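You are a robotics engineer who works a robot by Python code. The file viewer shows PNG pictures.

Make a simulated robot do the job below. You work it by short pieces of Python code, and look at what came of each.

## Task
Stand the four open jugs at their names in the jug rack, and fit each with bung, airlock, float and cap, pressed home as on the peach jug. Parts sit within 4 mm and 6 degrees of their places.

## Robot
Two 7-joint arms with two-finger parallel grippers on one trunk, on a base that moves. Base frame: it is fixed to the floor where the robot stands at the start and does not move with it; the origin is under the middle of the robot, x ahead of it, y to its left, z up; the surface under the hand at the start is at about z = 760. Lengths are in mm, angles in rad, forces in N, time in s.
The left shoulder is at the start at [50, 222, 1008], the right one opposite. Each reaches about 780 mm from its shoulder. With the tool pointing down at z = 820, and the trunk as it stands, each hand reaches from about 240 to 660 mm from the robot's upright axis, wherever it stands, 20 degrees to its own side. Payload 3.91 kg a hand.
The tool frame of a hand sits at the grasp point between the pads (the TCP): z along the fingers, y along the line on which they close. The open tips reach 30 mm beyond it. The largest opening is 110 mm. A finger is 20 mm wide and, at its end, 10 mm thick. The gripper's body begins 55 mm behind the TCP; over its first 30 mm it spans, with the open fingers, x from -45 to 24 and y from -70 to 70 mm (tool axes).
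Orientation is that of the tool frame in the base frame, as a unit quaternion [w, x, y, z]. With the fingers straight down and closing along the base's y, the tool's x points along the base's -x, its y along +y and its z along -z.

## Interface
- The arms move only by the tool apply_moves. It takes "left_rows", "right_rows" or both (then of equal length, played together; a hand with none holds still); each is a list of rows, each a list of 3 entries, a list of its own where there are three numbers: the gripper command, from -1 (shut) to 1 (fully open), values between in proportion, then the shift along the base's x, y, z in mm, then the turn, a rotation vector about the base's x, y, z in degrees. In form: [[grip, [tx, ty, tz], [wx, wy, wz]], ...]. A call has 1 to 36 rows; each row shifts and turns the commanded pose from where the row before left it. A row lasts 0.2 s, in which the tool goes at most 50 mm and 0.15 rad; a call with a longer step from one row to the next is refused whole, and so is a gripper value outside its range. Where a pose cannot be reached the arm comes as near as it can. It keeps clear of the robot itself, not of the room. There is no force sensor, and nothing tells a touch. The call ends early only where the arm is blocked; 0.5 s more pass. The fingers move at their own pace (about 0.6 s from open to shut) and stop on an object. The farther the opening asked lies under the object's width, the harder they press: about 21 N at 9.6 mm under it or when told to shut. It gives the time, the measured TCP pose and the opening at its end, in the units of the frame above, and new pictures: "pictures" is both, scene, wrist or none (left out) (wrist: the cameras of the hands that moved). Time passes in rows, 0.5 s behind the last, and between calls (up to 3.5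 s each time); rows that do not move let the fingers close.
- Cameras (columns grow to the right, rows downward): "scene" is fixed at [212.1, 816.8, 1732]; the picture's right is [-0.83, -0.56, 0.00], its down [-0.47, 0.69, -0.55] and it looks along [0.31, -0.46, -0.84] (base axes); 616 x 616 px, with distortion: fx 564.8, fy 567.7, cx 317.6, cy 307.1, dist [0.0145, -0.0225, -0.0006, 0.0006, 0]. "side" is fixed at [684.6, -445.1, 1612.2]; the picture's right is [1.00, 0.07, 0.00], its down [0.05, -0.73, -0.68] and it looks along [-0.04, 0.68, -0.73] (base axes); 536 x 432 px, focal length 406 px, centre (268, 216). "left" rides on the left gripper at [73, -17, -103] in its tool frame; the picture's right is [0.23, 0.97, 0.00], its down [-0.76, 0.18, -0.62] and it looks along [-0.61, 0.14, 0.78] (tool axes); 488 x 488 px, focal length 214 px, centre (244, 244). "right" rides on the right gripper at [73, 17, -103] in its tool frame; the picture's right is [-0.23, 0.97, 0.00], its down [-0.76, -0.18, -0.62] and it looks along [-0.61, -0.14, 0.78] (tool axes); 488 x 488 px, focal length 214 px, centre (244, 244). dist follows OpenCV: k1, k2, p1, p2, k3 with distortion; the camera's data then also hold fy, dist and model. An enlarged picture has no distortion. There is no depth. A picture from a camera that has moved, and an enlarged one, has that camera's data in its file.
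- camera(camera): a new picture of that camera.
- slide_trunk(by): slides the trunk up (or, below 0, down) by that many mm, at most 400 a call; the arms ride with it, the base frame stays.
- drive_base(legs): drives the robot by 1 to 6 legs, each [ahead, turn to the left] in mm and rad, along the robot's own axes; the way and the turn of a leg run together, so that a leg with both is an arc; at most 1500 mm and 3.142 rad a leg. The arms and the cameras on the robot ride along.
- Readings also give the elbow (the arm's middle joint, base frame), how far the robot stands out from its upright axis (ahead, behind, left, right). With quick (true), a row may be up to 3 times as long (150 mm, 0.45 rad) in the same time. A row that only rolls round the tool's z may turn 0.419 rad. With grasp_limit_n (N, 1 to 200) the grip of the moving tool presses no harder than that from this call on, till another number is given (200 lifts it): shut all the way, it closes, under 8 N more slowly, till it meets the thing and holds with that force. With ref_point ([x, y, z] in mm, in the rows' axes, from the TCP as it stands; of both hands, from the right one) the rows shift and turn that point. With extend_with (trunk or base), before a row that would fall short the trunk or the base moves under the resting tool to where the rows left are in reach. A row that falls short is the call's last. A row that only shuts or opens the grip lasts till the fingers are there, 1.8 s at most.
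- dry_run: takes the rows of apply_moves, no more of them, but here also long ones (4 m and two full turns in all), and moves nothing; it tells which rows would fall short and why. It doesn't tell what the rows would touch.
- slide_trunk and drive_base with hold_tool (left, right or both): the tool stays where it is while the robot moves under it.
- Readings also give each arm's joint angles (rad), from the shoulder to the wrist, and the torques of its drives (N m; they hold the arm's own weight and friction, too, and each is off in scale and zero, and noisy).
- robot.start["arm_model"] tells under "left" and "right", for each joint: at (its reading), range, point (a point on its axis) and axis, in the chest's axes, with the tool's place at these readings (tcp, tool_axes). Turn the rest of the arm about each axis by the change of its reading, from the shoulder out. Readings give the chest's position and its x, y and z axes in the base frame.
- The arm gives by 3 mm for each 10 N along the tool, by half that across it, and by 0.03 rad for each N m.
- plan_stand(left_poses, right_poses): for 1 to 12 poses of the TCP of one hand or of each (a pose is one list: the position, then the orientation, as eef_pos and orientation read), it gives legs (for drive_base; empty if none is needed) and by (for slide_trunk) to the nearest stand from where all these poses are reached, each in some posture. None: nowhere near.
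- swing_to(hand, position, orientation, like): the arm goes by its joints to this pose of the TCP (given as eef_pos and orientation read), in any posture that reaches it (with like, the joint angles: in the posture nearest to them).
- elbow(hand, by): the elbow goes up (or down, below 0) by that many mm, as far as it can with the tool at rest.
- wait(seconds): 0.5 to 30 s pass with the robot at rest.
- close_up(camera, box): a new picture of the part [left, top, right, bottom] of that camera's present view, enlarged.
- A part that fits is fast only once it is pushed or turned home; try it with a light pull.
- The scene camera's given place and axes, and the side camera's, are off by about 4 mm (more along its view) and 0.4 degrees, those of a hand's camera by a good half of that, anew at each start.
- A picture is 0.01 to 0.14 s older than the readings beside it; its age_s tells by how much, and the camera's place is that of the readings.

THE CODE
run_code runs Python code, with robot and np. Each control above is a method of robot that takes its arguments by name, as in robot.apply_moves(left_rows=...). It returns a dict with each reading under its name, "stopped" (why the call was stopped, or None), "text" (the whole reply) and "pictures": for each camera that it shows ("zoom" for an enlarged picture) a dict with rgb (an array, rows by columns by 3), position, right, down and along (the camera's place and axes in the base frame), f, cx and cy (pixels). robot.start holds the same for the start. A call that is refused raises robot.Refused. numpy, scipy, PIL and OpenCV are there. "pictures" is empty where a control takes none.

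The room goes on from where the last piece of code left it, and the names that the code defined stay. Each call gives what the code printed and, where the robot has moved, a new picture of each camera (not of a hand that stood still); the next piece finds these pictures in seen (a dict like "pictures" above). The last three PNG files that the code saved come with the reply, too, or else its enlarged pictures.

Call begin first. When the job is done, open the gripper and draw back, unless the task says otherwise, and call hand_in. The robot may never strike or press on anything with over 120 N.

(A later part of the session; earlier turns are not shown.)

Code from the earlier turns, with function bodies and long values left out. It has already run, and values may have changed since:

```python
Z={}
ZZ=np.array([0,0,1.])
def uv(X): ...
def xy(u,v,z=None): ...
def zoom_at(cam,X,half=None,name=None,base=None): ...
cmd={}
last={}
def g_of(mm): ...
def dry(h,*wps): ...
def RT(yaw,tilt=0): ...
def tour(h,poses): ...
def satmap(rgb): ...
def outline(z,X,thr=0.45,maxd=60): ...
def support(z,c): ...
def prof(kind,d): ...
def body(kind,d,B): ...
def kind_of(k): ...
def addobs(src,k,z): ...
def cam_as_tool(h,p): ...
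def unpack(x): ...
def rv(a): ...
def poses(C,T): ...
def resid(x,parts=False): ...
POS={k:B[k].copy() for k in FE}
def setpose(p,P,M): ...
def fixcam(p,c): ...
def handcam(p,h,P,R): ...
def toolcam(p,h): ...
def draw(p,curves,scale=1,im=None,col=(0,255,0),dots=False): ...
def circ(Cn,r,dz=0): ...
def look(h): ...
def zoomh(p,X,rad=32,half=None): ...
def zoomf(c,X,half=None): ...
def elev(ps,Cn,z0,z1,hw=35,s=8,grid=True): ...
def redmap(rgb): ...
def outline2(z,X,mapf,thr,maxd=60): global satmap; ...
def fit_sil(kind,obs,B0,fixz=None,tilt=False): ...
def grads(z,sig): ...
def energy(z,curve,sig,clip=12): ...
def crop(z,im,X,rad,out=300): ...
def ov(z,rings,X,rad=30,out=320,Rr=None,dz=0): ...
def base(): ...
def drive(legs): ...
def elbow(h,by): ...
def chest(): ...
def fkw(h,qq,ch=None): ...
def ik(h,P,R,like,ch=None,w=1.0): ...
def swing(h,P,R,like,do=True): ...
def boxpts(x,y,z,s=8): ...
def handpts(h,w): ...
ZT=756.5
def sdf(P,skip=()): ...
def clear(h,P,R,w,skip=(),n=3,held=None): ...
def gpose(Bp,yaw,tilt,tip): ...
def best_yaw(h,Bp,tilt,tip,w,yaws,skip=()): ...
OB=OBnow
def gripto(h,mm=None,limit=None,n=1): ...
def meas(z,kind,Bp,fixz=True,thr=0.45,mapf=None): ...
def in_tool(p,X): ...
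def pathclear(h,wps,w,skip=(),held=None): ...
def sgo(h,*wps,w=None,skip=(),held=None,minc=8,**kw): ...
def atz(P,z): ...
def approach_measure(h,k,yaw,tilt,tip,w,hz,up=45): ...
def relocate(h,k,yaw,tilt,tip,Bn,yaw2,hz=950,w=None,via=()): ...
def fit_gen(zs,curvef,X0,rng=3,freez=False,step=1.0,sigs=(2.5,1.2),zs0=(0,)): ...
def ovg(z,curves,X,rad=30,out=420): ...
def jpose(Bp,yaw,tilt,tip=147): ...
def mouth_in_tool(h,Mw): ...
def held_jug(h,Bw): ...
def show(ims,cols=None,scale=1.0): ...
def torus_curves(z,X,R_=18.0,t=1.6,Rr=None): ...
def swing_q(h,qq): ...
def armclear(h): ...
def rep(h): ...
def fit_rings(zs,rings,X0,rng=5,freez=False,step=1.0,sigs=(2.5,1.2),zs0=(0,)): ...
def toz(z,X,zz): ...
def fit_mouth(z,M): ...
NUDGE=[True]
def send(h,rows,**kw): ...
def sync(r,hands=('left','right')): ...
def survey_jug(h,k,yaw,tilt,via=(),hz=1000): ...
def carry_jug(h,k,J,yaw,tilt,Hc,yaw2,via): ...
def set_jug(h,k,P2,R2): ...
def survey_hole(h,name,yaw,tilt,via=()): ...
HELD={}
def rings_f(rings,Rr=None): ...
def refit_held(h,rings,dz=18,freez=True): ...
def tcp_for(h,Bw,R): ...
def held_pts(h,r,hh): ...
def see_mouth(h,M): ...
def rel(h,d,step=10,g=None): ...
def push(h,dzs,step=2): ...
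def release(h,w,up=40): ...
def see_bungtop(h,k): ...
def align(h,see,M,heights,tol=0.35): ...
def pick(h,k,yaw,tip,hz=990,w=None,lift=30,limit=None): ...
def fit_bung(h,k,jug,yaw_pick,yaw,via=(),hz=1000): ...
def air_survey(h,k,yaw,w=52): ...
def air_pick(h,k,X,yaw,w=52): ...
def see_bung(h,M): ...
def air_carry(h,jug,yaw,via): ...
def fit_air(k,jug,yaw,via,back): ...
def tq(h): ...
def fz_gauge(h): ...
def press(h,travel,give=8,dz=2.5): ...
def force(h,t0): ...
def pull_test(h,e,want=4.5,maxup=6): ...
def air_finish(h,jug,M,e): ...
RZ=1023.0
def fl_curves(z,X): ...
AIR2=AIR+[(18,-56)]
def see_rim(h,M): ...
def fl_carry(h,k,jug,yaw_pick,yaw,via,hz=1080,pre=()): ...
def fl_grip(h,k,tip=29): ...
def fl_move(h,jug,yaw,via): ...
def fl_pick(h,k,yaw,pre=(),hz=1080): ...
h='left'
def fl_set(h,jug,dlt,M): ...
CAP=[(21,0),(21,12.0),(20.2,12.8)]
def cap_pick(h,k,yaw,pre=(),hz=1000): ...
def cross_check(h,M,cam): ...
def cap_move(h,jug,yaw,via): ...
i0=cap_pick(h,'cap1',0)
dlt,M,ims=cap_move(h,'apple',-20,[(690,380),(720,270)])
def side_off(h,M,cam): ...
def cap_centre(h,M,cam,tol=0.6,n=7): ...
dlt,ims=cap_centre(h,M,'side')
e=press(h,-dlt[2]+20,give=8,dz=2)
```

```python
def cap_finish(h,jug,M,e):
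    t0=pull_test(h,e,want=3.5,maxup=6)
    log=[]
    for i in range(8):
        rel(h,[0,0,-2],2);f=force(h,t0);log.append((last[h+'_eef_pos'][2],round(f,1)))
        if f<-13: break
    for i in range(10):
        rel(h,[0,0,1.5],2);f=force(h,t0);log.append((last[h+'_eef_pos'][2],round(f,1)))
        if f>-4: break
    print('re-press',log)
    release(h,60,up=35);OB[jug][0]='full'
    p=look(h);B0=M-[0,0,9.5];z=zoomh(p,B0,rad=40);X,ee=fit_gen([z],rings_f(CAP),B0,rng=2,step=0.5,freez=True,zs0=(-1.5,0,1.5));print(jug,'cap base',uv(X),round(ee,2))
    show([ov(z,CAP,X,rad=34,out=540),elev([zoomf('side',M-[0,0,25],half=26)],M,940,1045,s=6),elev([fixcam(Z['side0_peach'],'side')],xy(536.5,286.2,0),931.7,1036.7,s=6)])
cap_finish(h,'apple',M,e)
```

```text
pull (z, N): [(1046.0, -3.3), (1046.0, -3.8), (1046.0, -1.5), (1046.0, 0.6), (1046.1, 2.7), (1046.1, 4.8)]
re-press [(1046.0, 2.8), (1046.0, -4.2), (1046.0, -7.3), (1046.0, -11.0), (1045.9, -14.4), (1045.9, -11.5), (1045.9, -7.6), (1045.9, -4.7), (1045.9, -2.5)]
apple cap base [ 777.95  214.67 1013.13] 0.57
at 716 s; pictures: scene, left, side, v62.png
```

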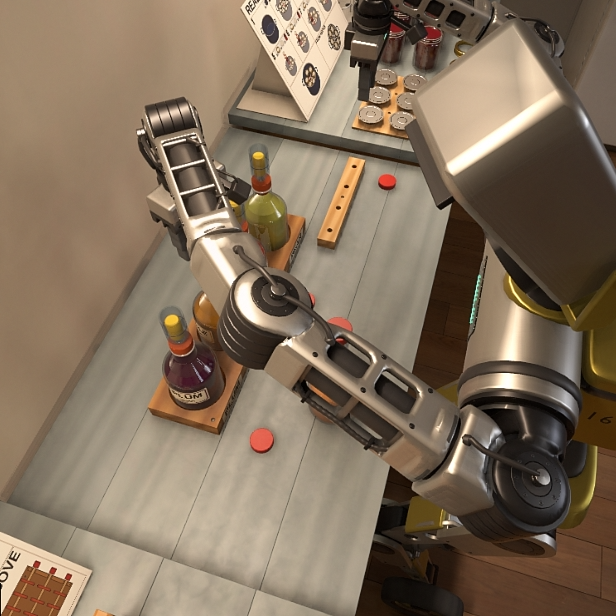

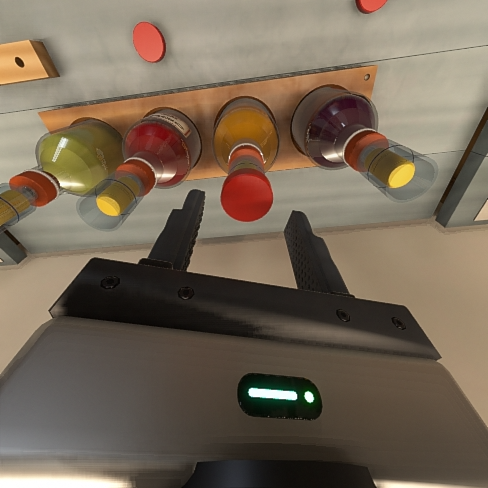

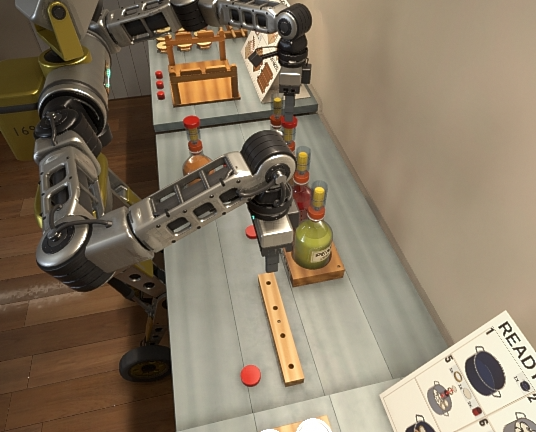

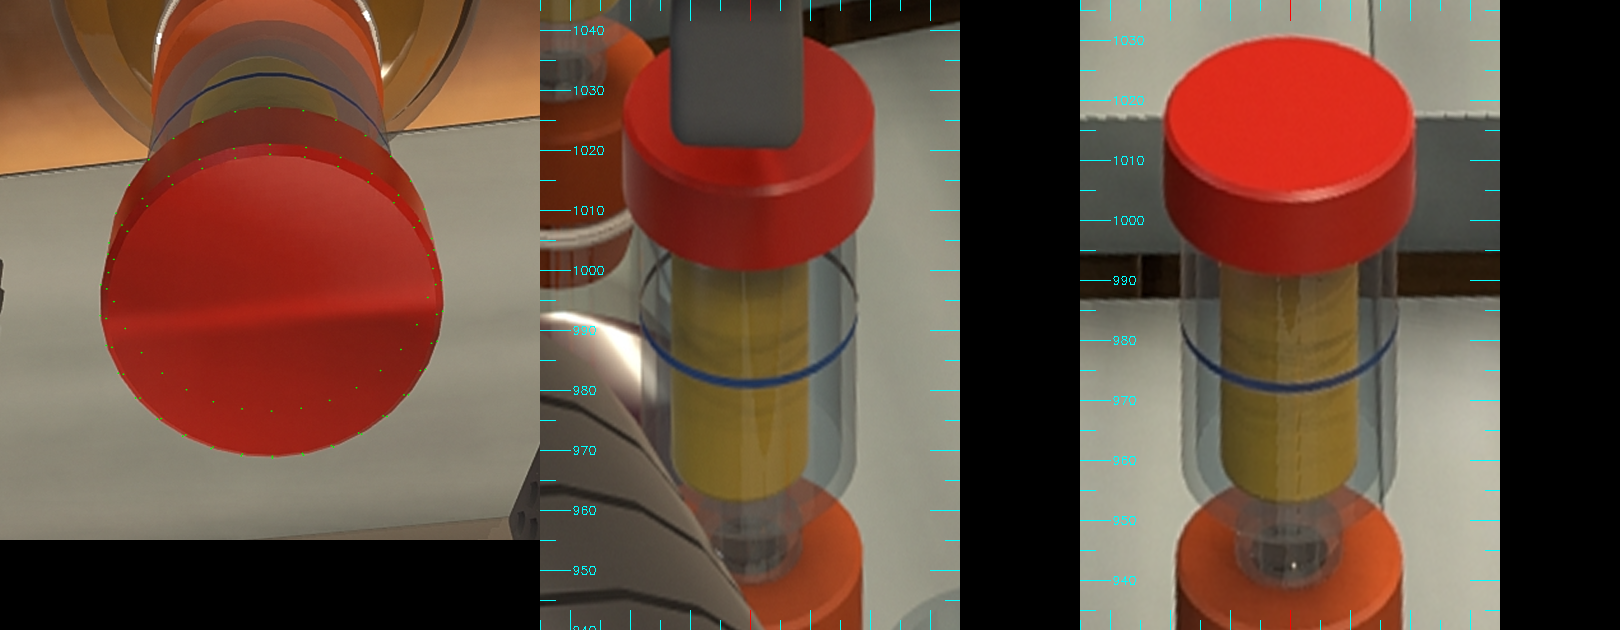

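```python
def fit_cap(h,k,jug,yaw_pick,yaw,cam,pre=(),via=(),hz=1090):
    i0=cap_pick(h,k,yaw_pick,pre=pre,hz=hz)
    assert abs(HELD[h]['T'][2]-34.3)<2.5 and abs(HELD[h]['T'][0])<2.5
    R=RT(yaw,0);M=np.r_[POS[jug+'_rim'][:2],RZ];Pt=tcp_for(h,M+[0,0,30],R)
    sgo(h,(atz(cmd[h][0],Pt[2]),cmd[h][1]),*[(xy(u,v,Pt[2]),R) for u,v in via],(Pt,R),held=held_pts(h,21,13))
    for hh in (14,5):
        dlt,X,im=see_rim(h,M);rel(h,dlt+[0,0,hh])
    dlt,ims=cap_centre(h,M,cam)
    show([i0]+ims)
    assert np.hypot(*dlt[:2])<1.0
    e=press(h,-dlt[2]+21,give=8,dz=2);zb=last[h+'_eef_pos'][2]-HELD[h]['T'][2];print('cap bottom z',zb)
    if abs(zb-1013)>2.5: rel(h,[0,0,e],2);raise RuntimeError('not home')
    cap_finish(h,jug,M,e)
fit_cap('left','cap2','plum',-33,-10,'side',pre=[(700,300)])
```

```text
clear [('apple', 31), ('plum', 44), ('cherry', 76)]
clear [('peach', 27), ('plum', 41), ('rack', 48)]
cap2 free [637.55 396.34 756.96] 0.79 fixed z [637.75 396.28 756.5 ] 0.84 map [638.22 395.33 756.5 ] tcp-cmd [-0.2   0.73  1.25]
left cmd [638.3 395.7 825.8] err [0.2 1.6 1.4] open 60.4 elbow [ 567.  648. 1140.] arm ('peach', 66) q [1.54, 0.57, -2.02, 1.89, 1.39, -1.14, 0.79]
clear [('peach', 26), ('plum', 31), ('rack', 45)]
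in tool [ 0.33  0.35 34.12] 1.26 free [ 0.24  0.36 34.28] 1.25
opening 41.4
held [ 0.33  0.   34.12] -> [ 0.16  0.51 34.12] 0.49
clear [('plum', 28), ('peach', 32), ('rack', 54)]
left cmd [ 780.1  339.8 1087.1] err [ 2.6  0.7 -0. ] open 41.0 elbow [ 584.  551. 1255.] arm ('wall', 174) q [1.92, 0.24, -1.76, 1.14, 1.92, -1.62, 0.71]
rim [ 779.67  340.63 1023.  ] 0.28 rim - part [ -0.97  -0.06 -30.57]
rim [ 778.85  340.31 1023.  ] 0.25 rim - part [ -0.14  -0.14 -13.99]
rim [ 778.56  340.08 1023.  ] 0.2 rim - part [-1.36 -0.23 -4.86]
   fixed cam -0.55 0.32 hand -1.26 -> offset [-0.95 -0.34]
rim [ 779.56  340.15 1023.  ] 0.21 rim - part [ 0.83  0.08 -4.35]
   fixed cam 0.78 0.32 hand 0.78 -> offset [0.83 0.08]
rim [ 779.63  340.18 1023.  ] 0.22 rim - part [ 0.65  0.06 -4.46]
   fixed cam 0.61 0.32 hand 0.61 -> offset [0.65 0.06]
rim [ 779.72  340.16 1023.  ] 0.2 rim - part [ 0.62  0.02 -4.5 ]
   fixed cam 0.61 0.32 hand 0.59 -> offset [0.63 0.02]
rim [ 779.01  340.59 1023.  ] 0.21 rim - part [ 0.51 -0.06 -5.16]
   fixed cam 0.63 0.32 hand 0.51 -> offset [ 0.58 -0.07]
press (z, give, N): [(1061.1, 1.5, 0), (1058.8, 1.2, 0), (1057.6, 2.0, 0), (1055.9, 2.3, 0), (1051.9, 0.3, 1), (1051.8, 2.2, 0), (1047.8, 0.2, 0), (1046.0, 0.4, -1), (1046.0, 2.4, -4), (1046.0, 4.4, -7), (1046.0, 6.4, -11), (1046.0, 8.4, -15)] side err [-1.4  0.3]
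cap bottom z 1011.8781971618721
pull (z, N): [(1046.0, -6.2), (1046.0, -5.0), (1046.0, -3.5), (1046.1, -1.5), (1046.1, 0.3), (1046.1, 2.1), (1046.1, 5.1)]
re-press [(1046.1, 2.0), (1046.1, -2.8), (1046.1, -8.1), (1046.1, -11.2), (1046.1, -12.9), (1046.0, -15.8), (1046.0, -13.1), (1046.0, -9.8), (1046.0, -9.0), (1046.0, -5.7), (1046.0, -2.9)]
plum cap base [ 778.64  340.61 1013.35] 0.57
at 747 s; pictures: scene, left, side, v63.png, v64.png
```

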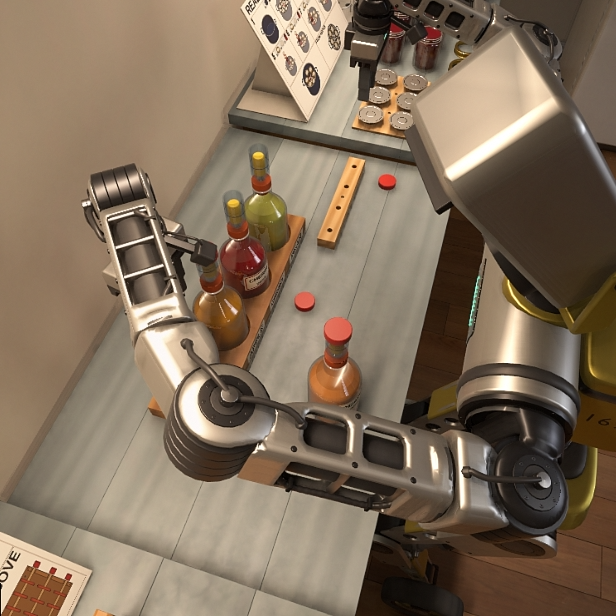

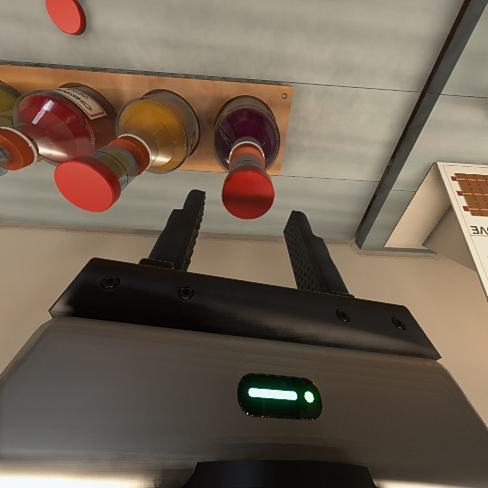

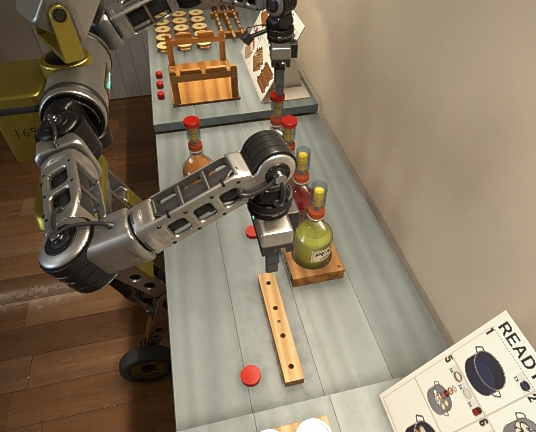

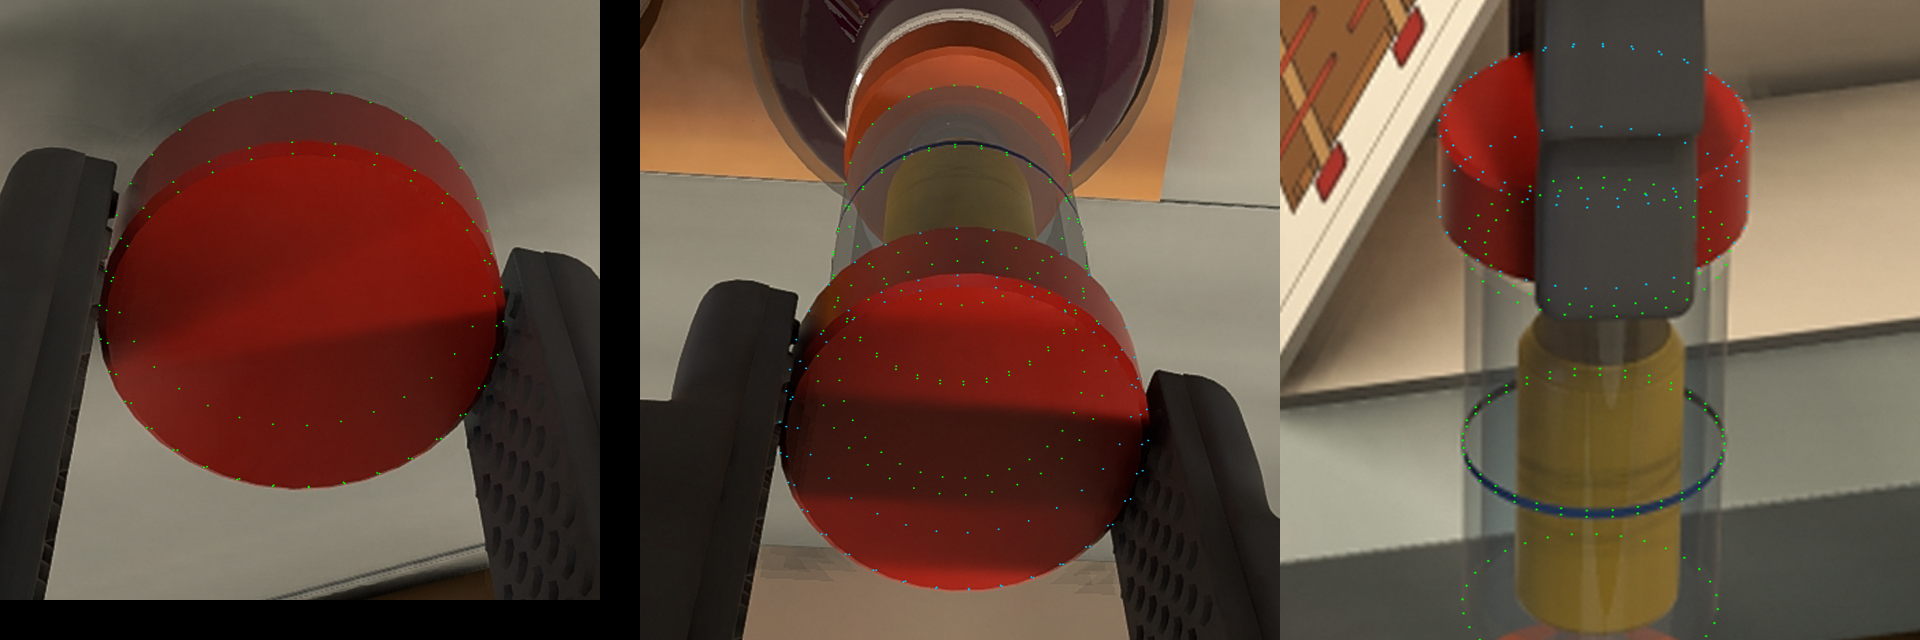

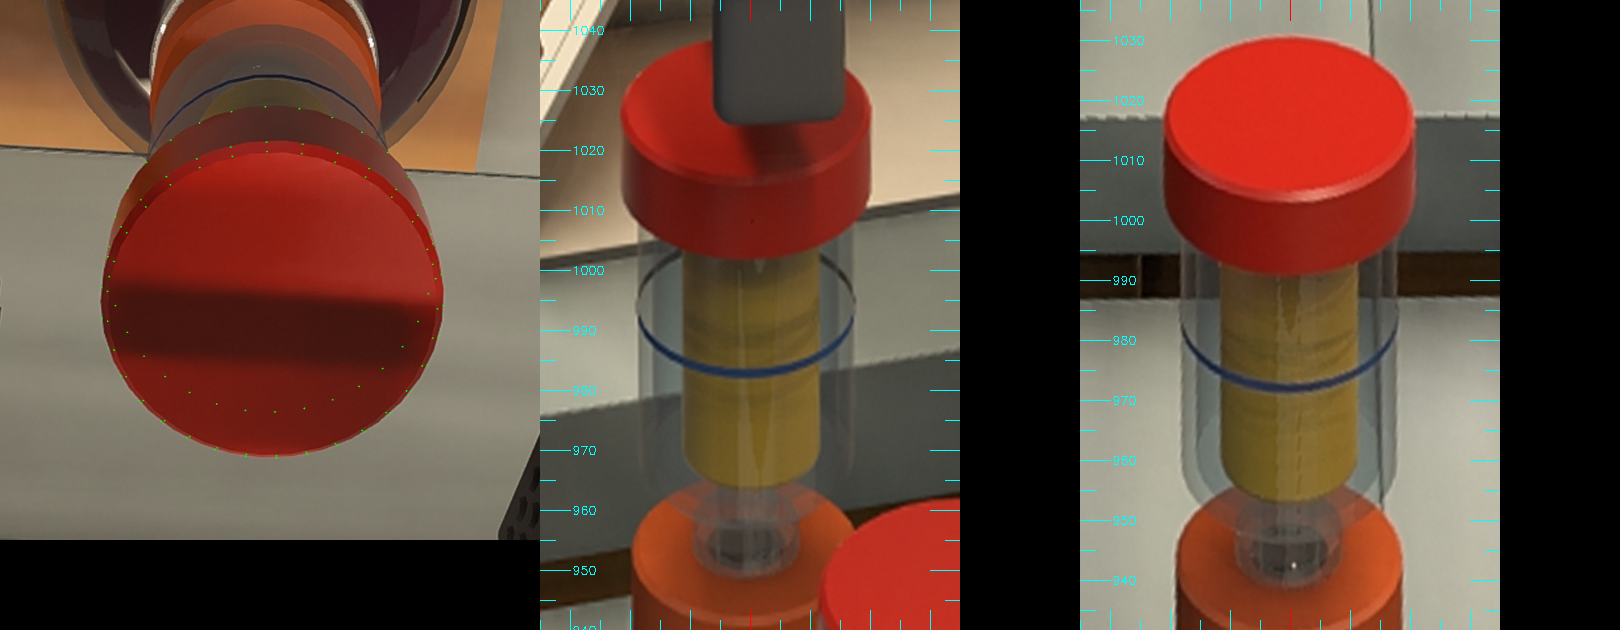

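```python
sgo('left',(atz(cmd['left'][0],1100),cmd['left'][1]),(xy(620,560,1100),RT(0,0)))
for k,v_ in OB.items(): print(k,v_[0],uv(v_[1]))
```

```text
clear [('plum', 30), ('apple', 69), ('posterL', 126)]
left cmd [ 620.   560.1 1099.7] err [-0.2  0.6 -1.3] open 59.9 elbow [ 425.  763. 1226.] arm ('posterL', 210) q [2.14, 1.16, -1.77, 2.02, 1.92, -1.76, 0.88]
cap3 cap [652.15  93.36 756.5 ]
cap4 cap [ 565.  -295.   756.5]
cherry juga [778.14  87.37 766.8 ]
pear juga [777.8 -34.5 766.8]
apple full [777.83 214.72 766.8 ]
plum full [778.78 340.88 766.8 ]
peach full [536.5 286.2 756.5]
at 749 s; pictures: scene, left, side
```

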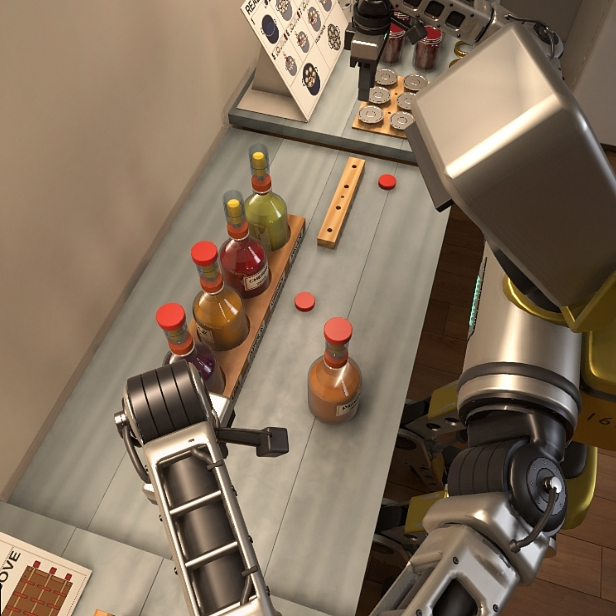

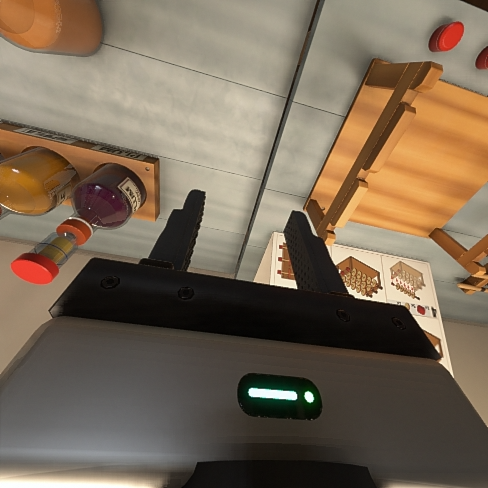

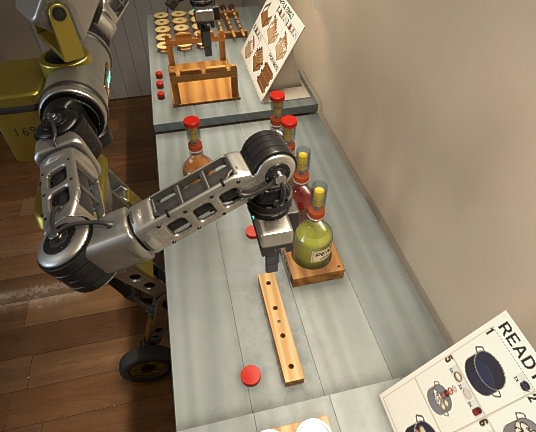

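```python
fit_cap('right','cap4','pear',0,-5,'scene',via=[(690,-120)])
```

```text
clear [('tabR', 37), ('holder', 60), ('table', 124)]
cap4 free [ 565.6  -294.89  756.82] 0.31 fixed z [ 565.73 -294.92  756.5 ] 0.39 map [ 565.  -295.   756.5] tcp-cmd [0.19 0.91 1.03]
right cmd [ 565.4 -294.5  826.2] err [0.9 1.  1.5] open 59.9 elbow [ 312. -243. 1150.] arm ('tabR', 172) q [1.32, 1.6, -1.8, 1.48, 1.62, -1.1, -0.13]
clear [('tabR', 35), ('holder', 55), ('table', 93)]
in tool [ 0.08 -0.1  33.6 ] 0.69 free [-0.14 -0.15 34.03] 0.46
opening 41.5
held [-0.03  0.   33.82] -> [-0.42  0.13 33.82] 0.51
clear [('pear', 28), ('tabR', 49), ('holder', 50)]
right cmd [ 776.8  -35.2 1087. ] err [-0.9 -1.   0.7] open 41.5 elbow [ 521. -144. 1194.] arm ('pear', 176) q [1.72, 0.8, -1.4, 1.26, 1.59, -1.87, 0.56]
rim [ 777.67  -34.4  1023.  ] 0.28 rim - part [  0.7    1.47 -30.35]
rim [ 777.64  -34.47 1023.  ] 0.24 rim - part [  0.64  -0.36 -13.61]
rim [ 778.25  -34.52 1023.  ] 0.21 rim - part [ 0.57 -0.61 -5.79]
   fixed cam -0.16 0.26 hand -0.27 -> offset [ 0.51 -0.64]
rim [ 777.89  -34.39 1023.  ] 0.21 rim - part [ 0.38  0.5  -5.1 ]
   fixed cam -0.42 0.26 hand -0.55 -> offset [0.31 0.47]
press (z, give, N): [(1059.6, -0.4, 0), (1057.4, -0.6, -1), (1056.6, 0.6, 0), (1053.4, -0.6, 0), (1051.5, -0.5, 0), (1049.8, -0.2, -1), (1047.5, -0.5, -1), (1047.5, 1.5, -3), (1047.6, 3.6, -6), (1047.6, 5.6, -9), (1047.6, 7.6, -12)] side err [-3.4  0.6]
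cap bottom z 1013.7830398629479
pull (z, N): [(1047.0, -4.3), (1047.0, -2.3), (1048.2, -1.3), (1048.2, 2.2), (1048.2, 3.9)]
re-press [(1047.6, 0.2), (1047.6, -4.3), (1047.6, -6.8), (1047.6, -11.8), (1047.5, -15.0), (1047.5, -10.8), (1047.5, -8.2), (1047.5, -6.2), (1047.5, -2.7)]
pear cap base [ 776.78  -34.39 1013.8 ] 0.57
at 777 s; pictures: scene, right, side, v65.png, v66.png
```

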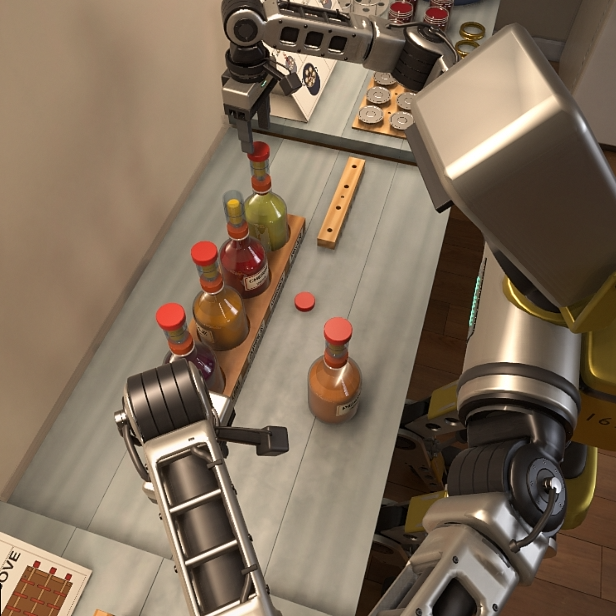

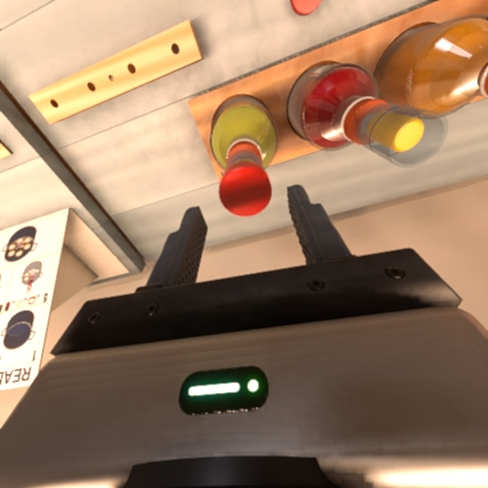

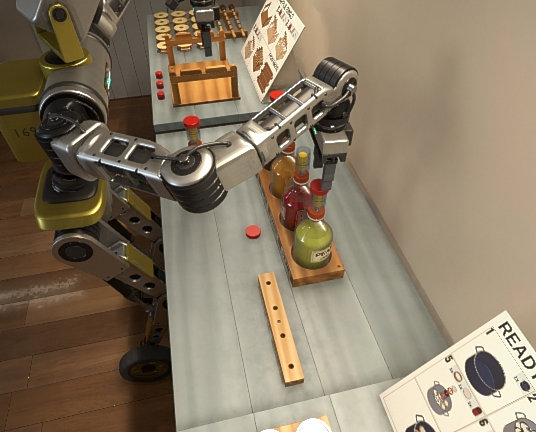

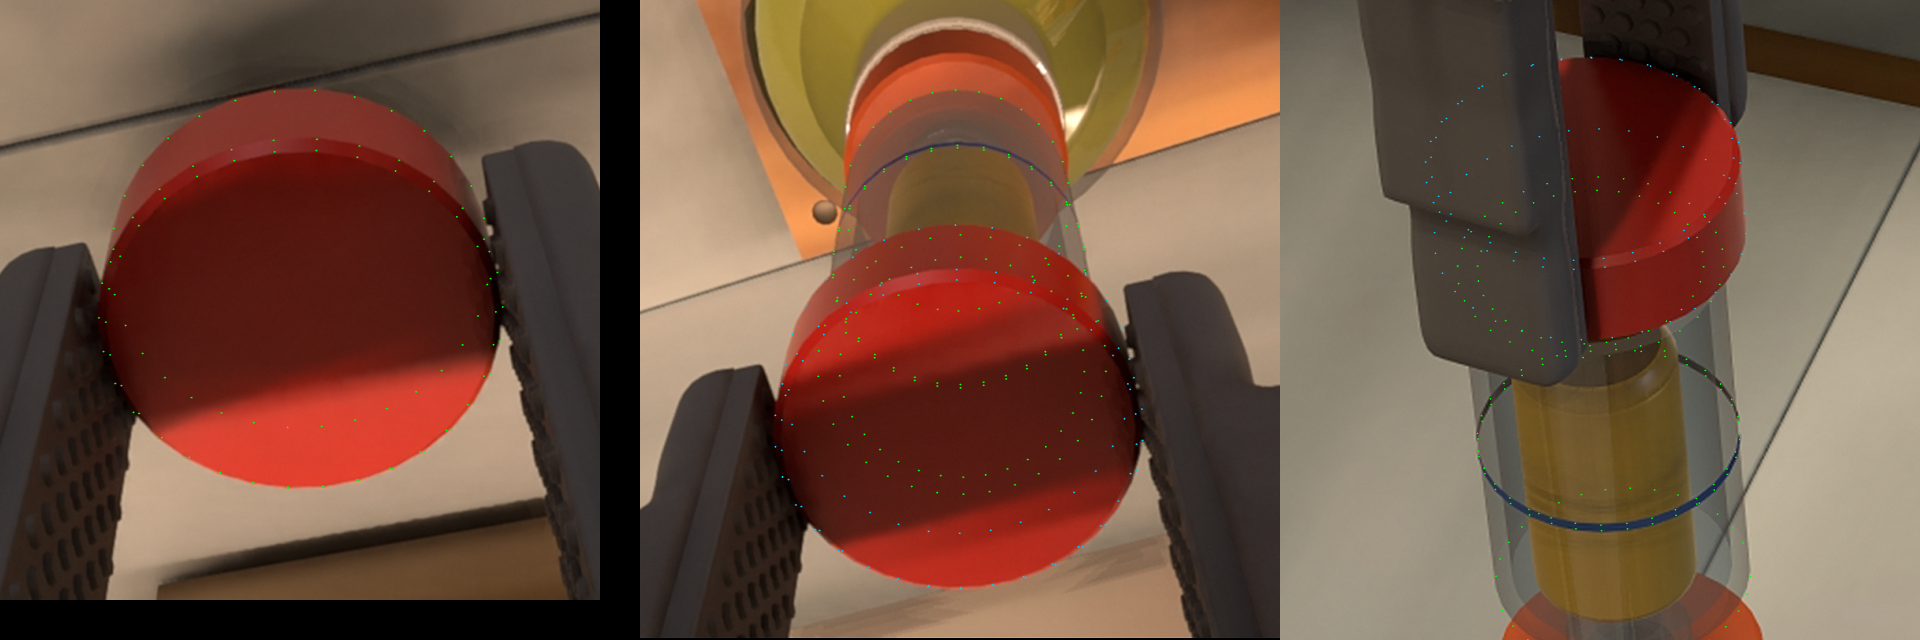

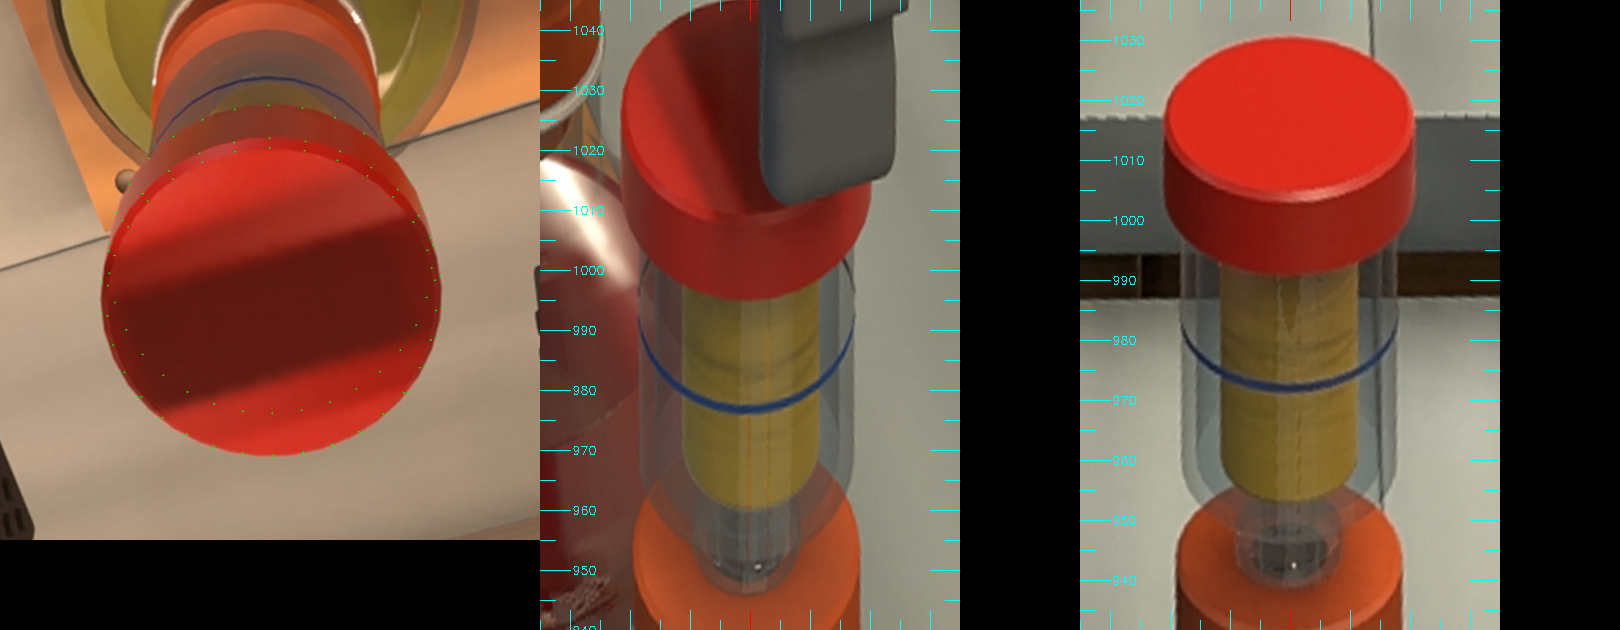

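```python
sgo('right',(atz(cmd['right'][0],1090),cmd['right'][1]),(xy(640,20,1090),RT(0,0)))
z,z2=relocate('right','cap3',0,12,5,xy(590,60,ZT),0,hz=950,w=60)
show([z['rgb'],z2['rgb']])
```

```text
clear [('pear', 31), ('cherry', 65), ('wall', 161)]
right cmd [ 639.8   19.8 1090.4] err [-1.1 -0.9  1.9] open 59.5 elbow [ 463. -191. 1196.] arm ('pear', 217) q [1.8, 1.06, -1.41, 1.96, 1.82, -1.86, 0.95]
clear [('cherry', 54), ('rack', 54), ('apple', 64)]
cap3 free [652.49  92.26 757.42] 0.26 fixed z [653.02  92.17 756.5 ] 0.75 map [652.15  93.36 756.5 ] tcp-cmd [-0.64 -0.42 -1.42]
clear [('cherry', 33), ('apple', 48), ('rack', 51)]
opening 40.9
clear [('cherry', 52), ('rack', 52), ('apple', 63)]
clear [('holder', 79), ('table', 84), ('cherry', 95)]
right cmd [585.1  60.3 792.1] err [-0.8  0.  -0.1] open 40.9 elbow [ 454. -189. 1085.] arm ('peach', 142) q [1.16, 1.04, -1.83, 2.2, 0.79, -1.17, 1.36]
placed [590.98  60.63 756.5 ] 0.62
at 789 s; pictures: scene, right, side, v67.png
```

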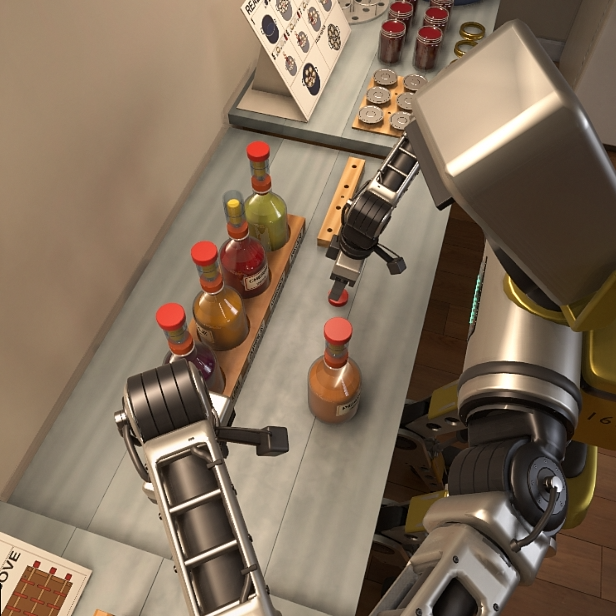

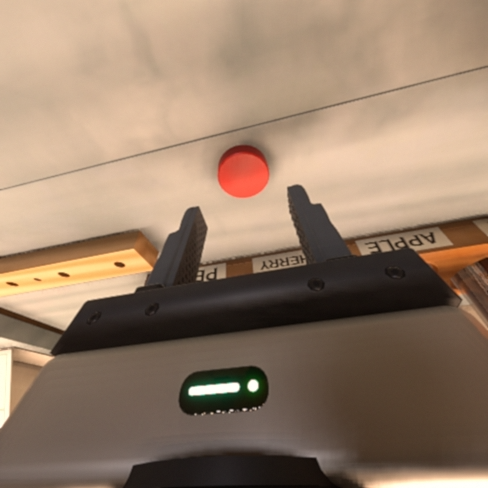

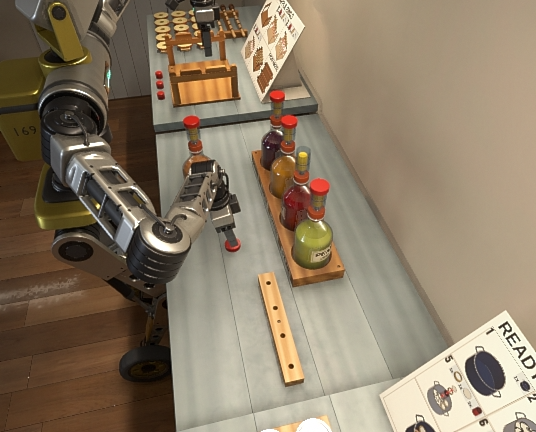

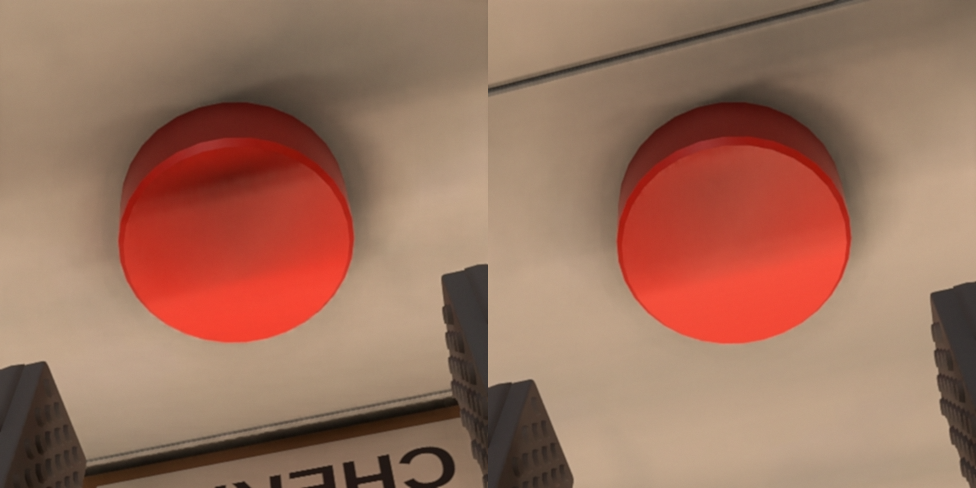

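```python
print(dry('right',(xy(590,60,1087),RT(0,0)),(xy(700,80,1087),RT(0,0)),(xy(778,88,1087),RT(0,0))))
print(uv(POS['cherry_rim']))
fit_cap('right','cap3','cherry',0,0,'scene',via=[(700,80)],hz=860)
```

```text
every row is in reach
[ 778.7    89.77 1022.27]
clear [('cherry', 76), ('pear', 78), ('holder', 82)]
cap3 free [589.49  60.79 757.5 ] 0.26 fixed z [589.88  60.71 756.5 ] 0.79 map [590.98  60.63 756.5 ] tcp-cmd [ 0.99  0.03 -0.15]
right cmd [591.4  60.7 825.4] err [ 2.   0.5 -0.6] open 59.7 elbow [ 470. -183. 1100.] arm ('cherry', 108) q [1.28, 1.01, -1.76, 2.12, 1.19, -1.29, 1.18]
clear [('cherry', 72), ('pear', 74), ('holder', 79)]
in tool [-0.39 -0.7  35.14] 0.58 free [-0.35 -0.69 35.08] 0.58
opening 40.7
held [-0.37  0.   35.11] -> [-0.77  0.06 35.11] 0.48
clear [('cherry', 28), ('pear', 75), ('apple', 78)]
right cmd [ 777.7   89.5 1088.3] err [-0.9 -1.2  0.9] open 40.7 elbow [ 559.  -88. 1205.] arm ('pear', 171) q [1.77, 0.57, -1.47, 1.3, 1.68, -1.82, 0.74]
rim [ 778.95   89.98 1023.  ] 0.28 rim - part [  0.87   1.25 -30.51]
rim [ 778.71   89.58 1023.  ] 0.28 rim - part [ -1.38   0.28 -13.6 ]
rim [ 778.84   89.42 1023.  ] 0.2 rim - part [ 0.34 -1.42 -4.72]
   fixed cam 0.37 0.25 hand 0.37 -> offset [ 0.34 -1.42]
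rim [ 778.91   89.58 1023.  ] 0.2 rim - part [ 0.18 -0.41 -5.01]
   fixed cam 0.13 0.25 hand 0.03 -> offset [ 0.13 -0.44]
press (z, give, N): [(1061.2, 0.0, 0), (1060.9, 1.7, 0), (1057.6, 0.4, 0), (1056.1, 0.9, 0), (1054.0, 0.8, -1), (1052.4, 1.2, 0), (1048.8, -0.4, 0), (1048.3, 1.1, 0), (1048.3, 3.1, -4), (1048.2, 5.0, -8), (1048.2, 7.0, -11)] side err [ 0.6 -0.7]
cap bottom z 1013.09254796665
pull (z, N): [(1048.2, -2.7), (1048.2, -3.5), (1048.2, -0.9), (1048.2, 0.7), (1048.3, 3.4), (1048.3, 2.9), (1048.3, 6.1)]
re-press [(1048.3, 3.5), (1048.3, -0.9), (1048.2, -5.5), (1048.2, -10.0), (1048.2, -12.3), (1048.2, -15.4), (1048.2, -12.3), (1048.1, -9.9), (1048.2, -6.2), (1048.1, -2.6)]
cherry cap base [ 778.64   89.98 1013.62] 0.6
at 814 s; pictures: scene, right, side, v68.png, v69.png
```

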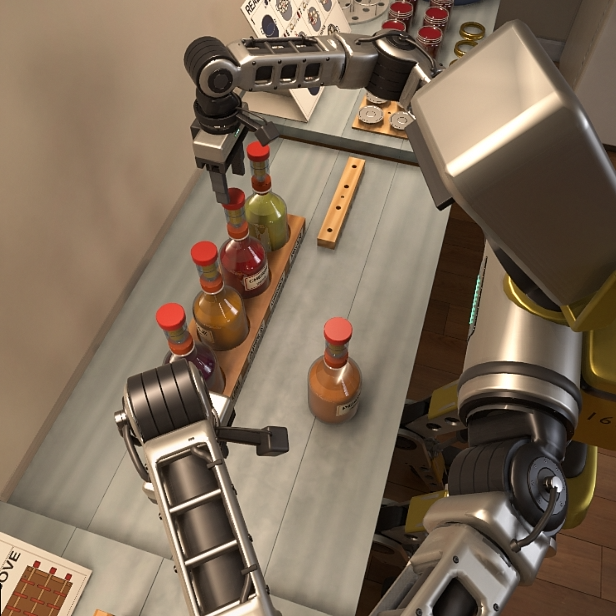

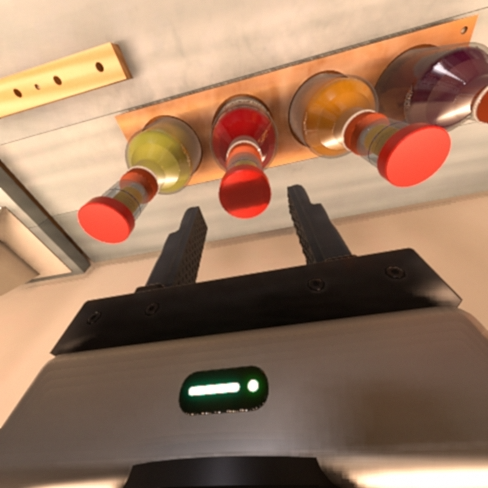

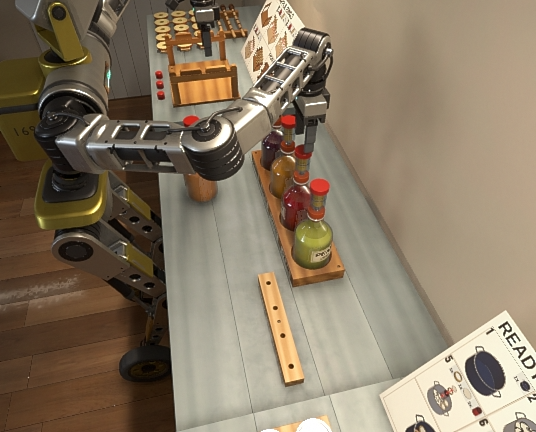

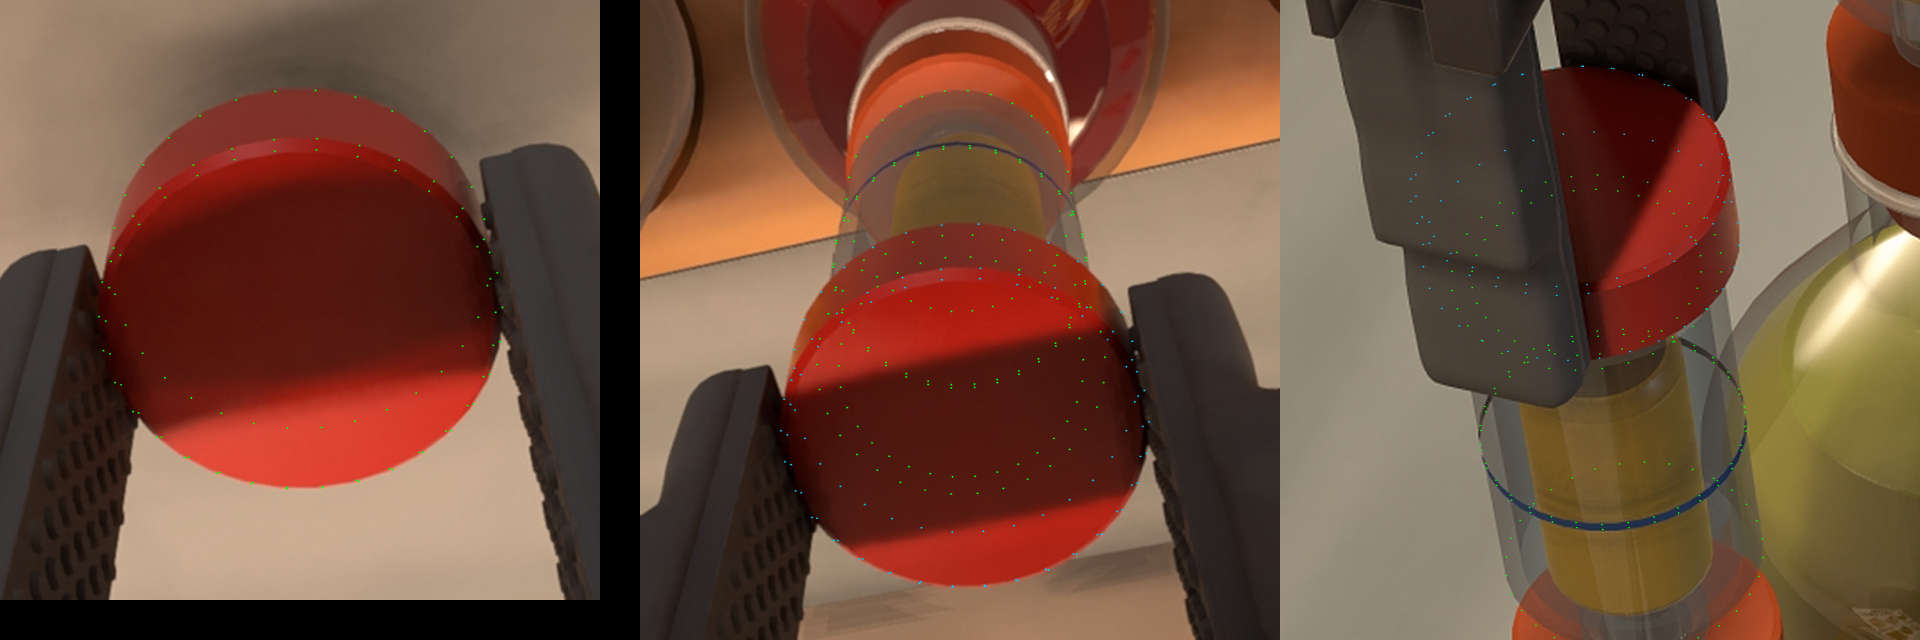

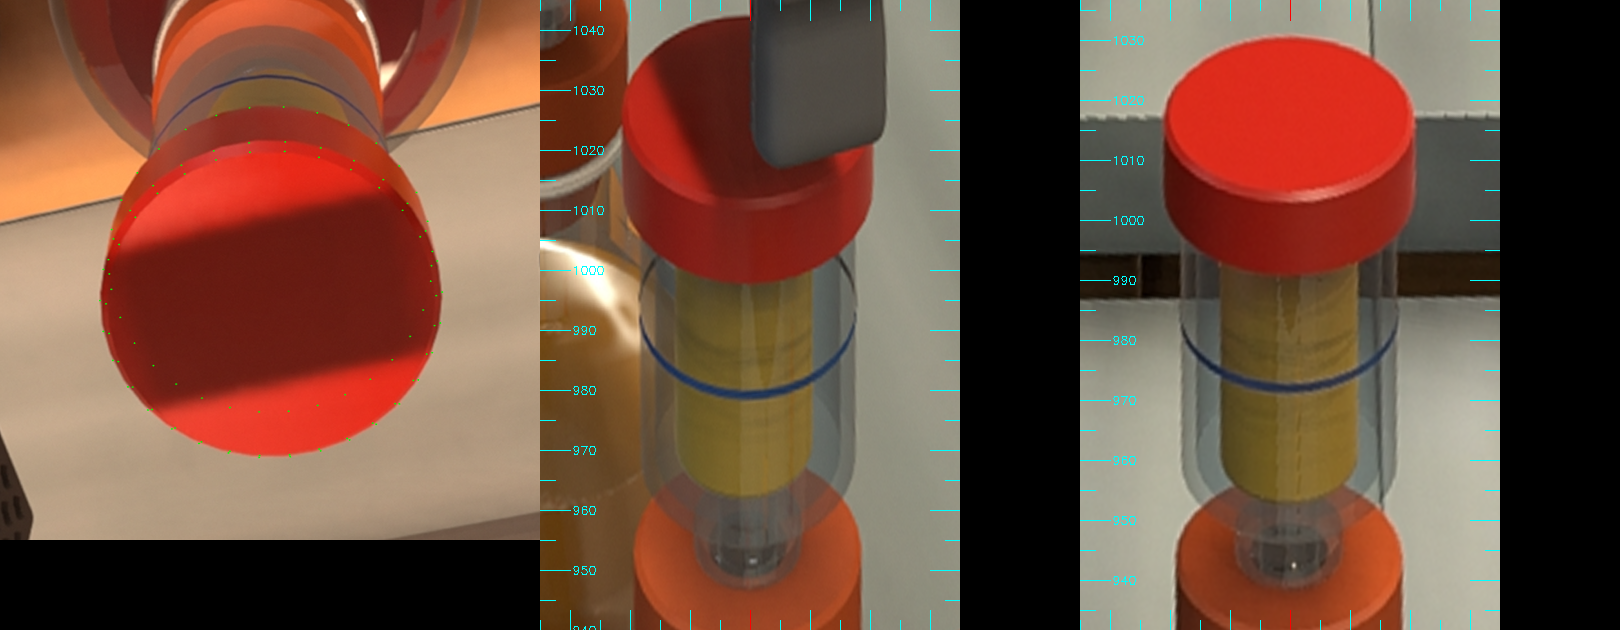

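```python
sgo('right',(atz(cmd['right'][0],1095),cmd['right'][1]),(xy(660,20,1095),RT(0,0)),(xy(600,-200,1080),RT(0,0)))
ims=[]
for j in ['plum','apple','cherry','pear']:
    M=np.r_[POS[j+'_rim'][:2],RZ]
    ims.append(elev([zoomf('scene',M-[0,0,50],half=45)],M,890,1050,s=4))
Mp=xy(536.5,286.2,RZ-8.3)
ims.append(elev([zoomf('scene',Mp-[0,0,50],half=45)],Mp,890-8.3,1050-8.3,s=4))
show(ims)
ims=[]
for j in ['plum','apple','cherry','pear']:
    M=np.r_[POS[j+'_rim'][:2],RZ]
    ims.append(elev([zoomf('side',M-[0,0,50],half=34)],M,890,1050,s=4))
ims.append(elev([zoomf('side',Mp-[0,0,50],half=34)],Mp,890-8.3,1050-8.3,s=4))
show(ims)
```

```text
clear [('cherry', 28), ('pear', 59), ('apple', 69)]
right cmd [ 599.6 -200.4 1080.1] err [-1.9 -1.9  0.4] open 59.6 elbow [ 331. -237. 1166.] arm ('posterR', 262) q [1.74, 1.53, -1.37, 1.74, 1.64, -1.94, 0.21]
at 817 s; pictures: scene, right, side, v70.png, v71.png
```

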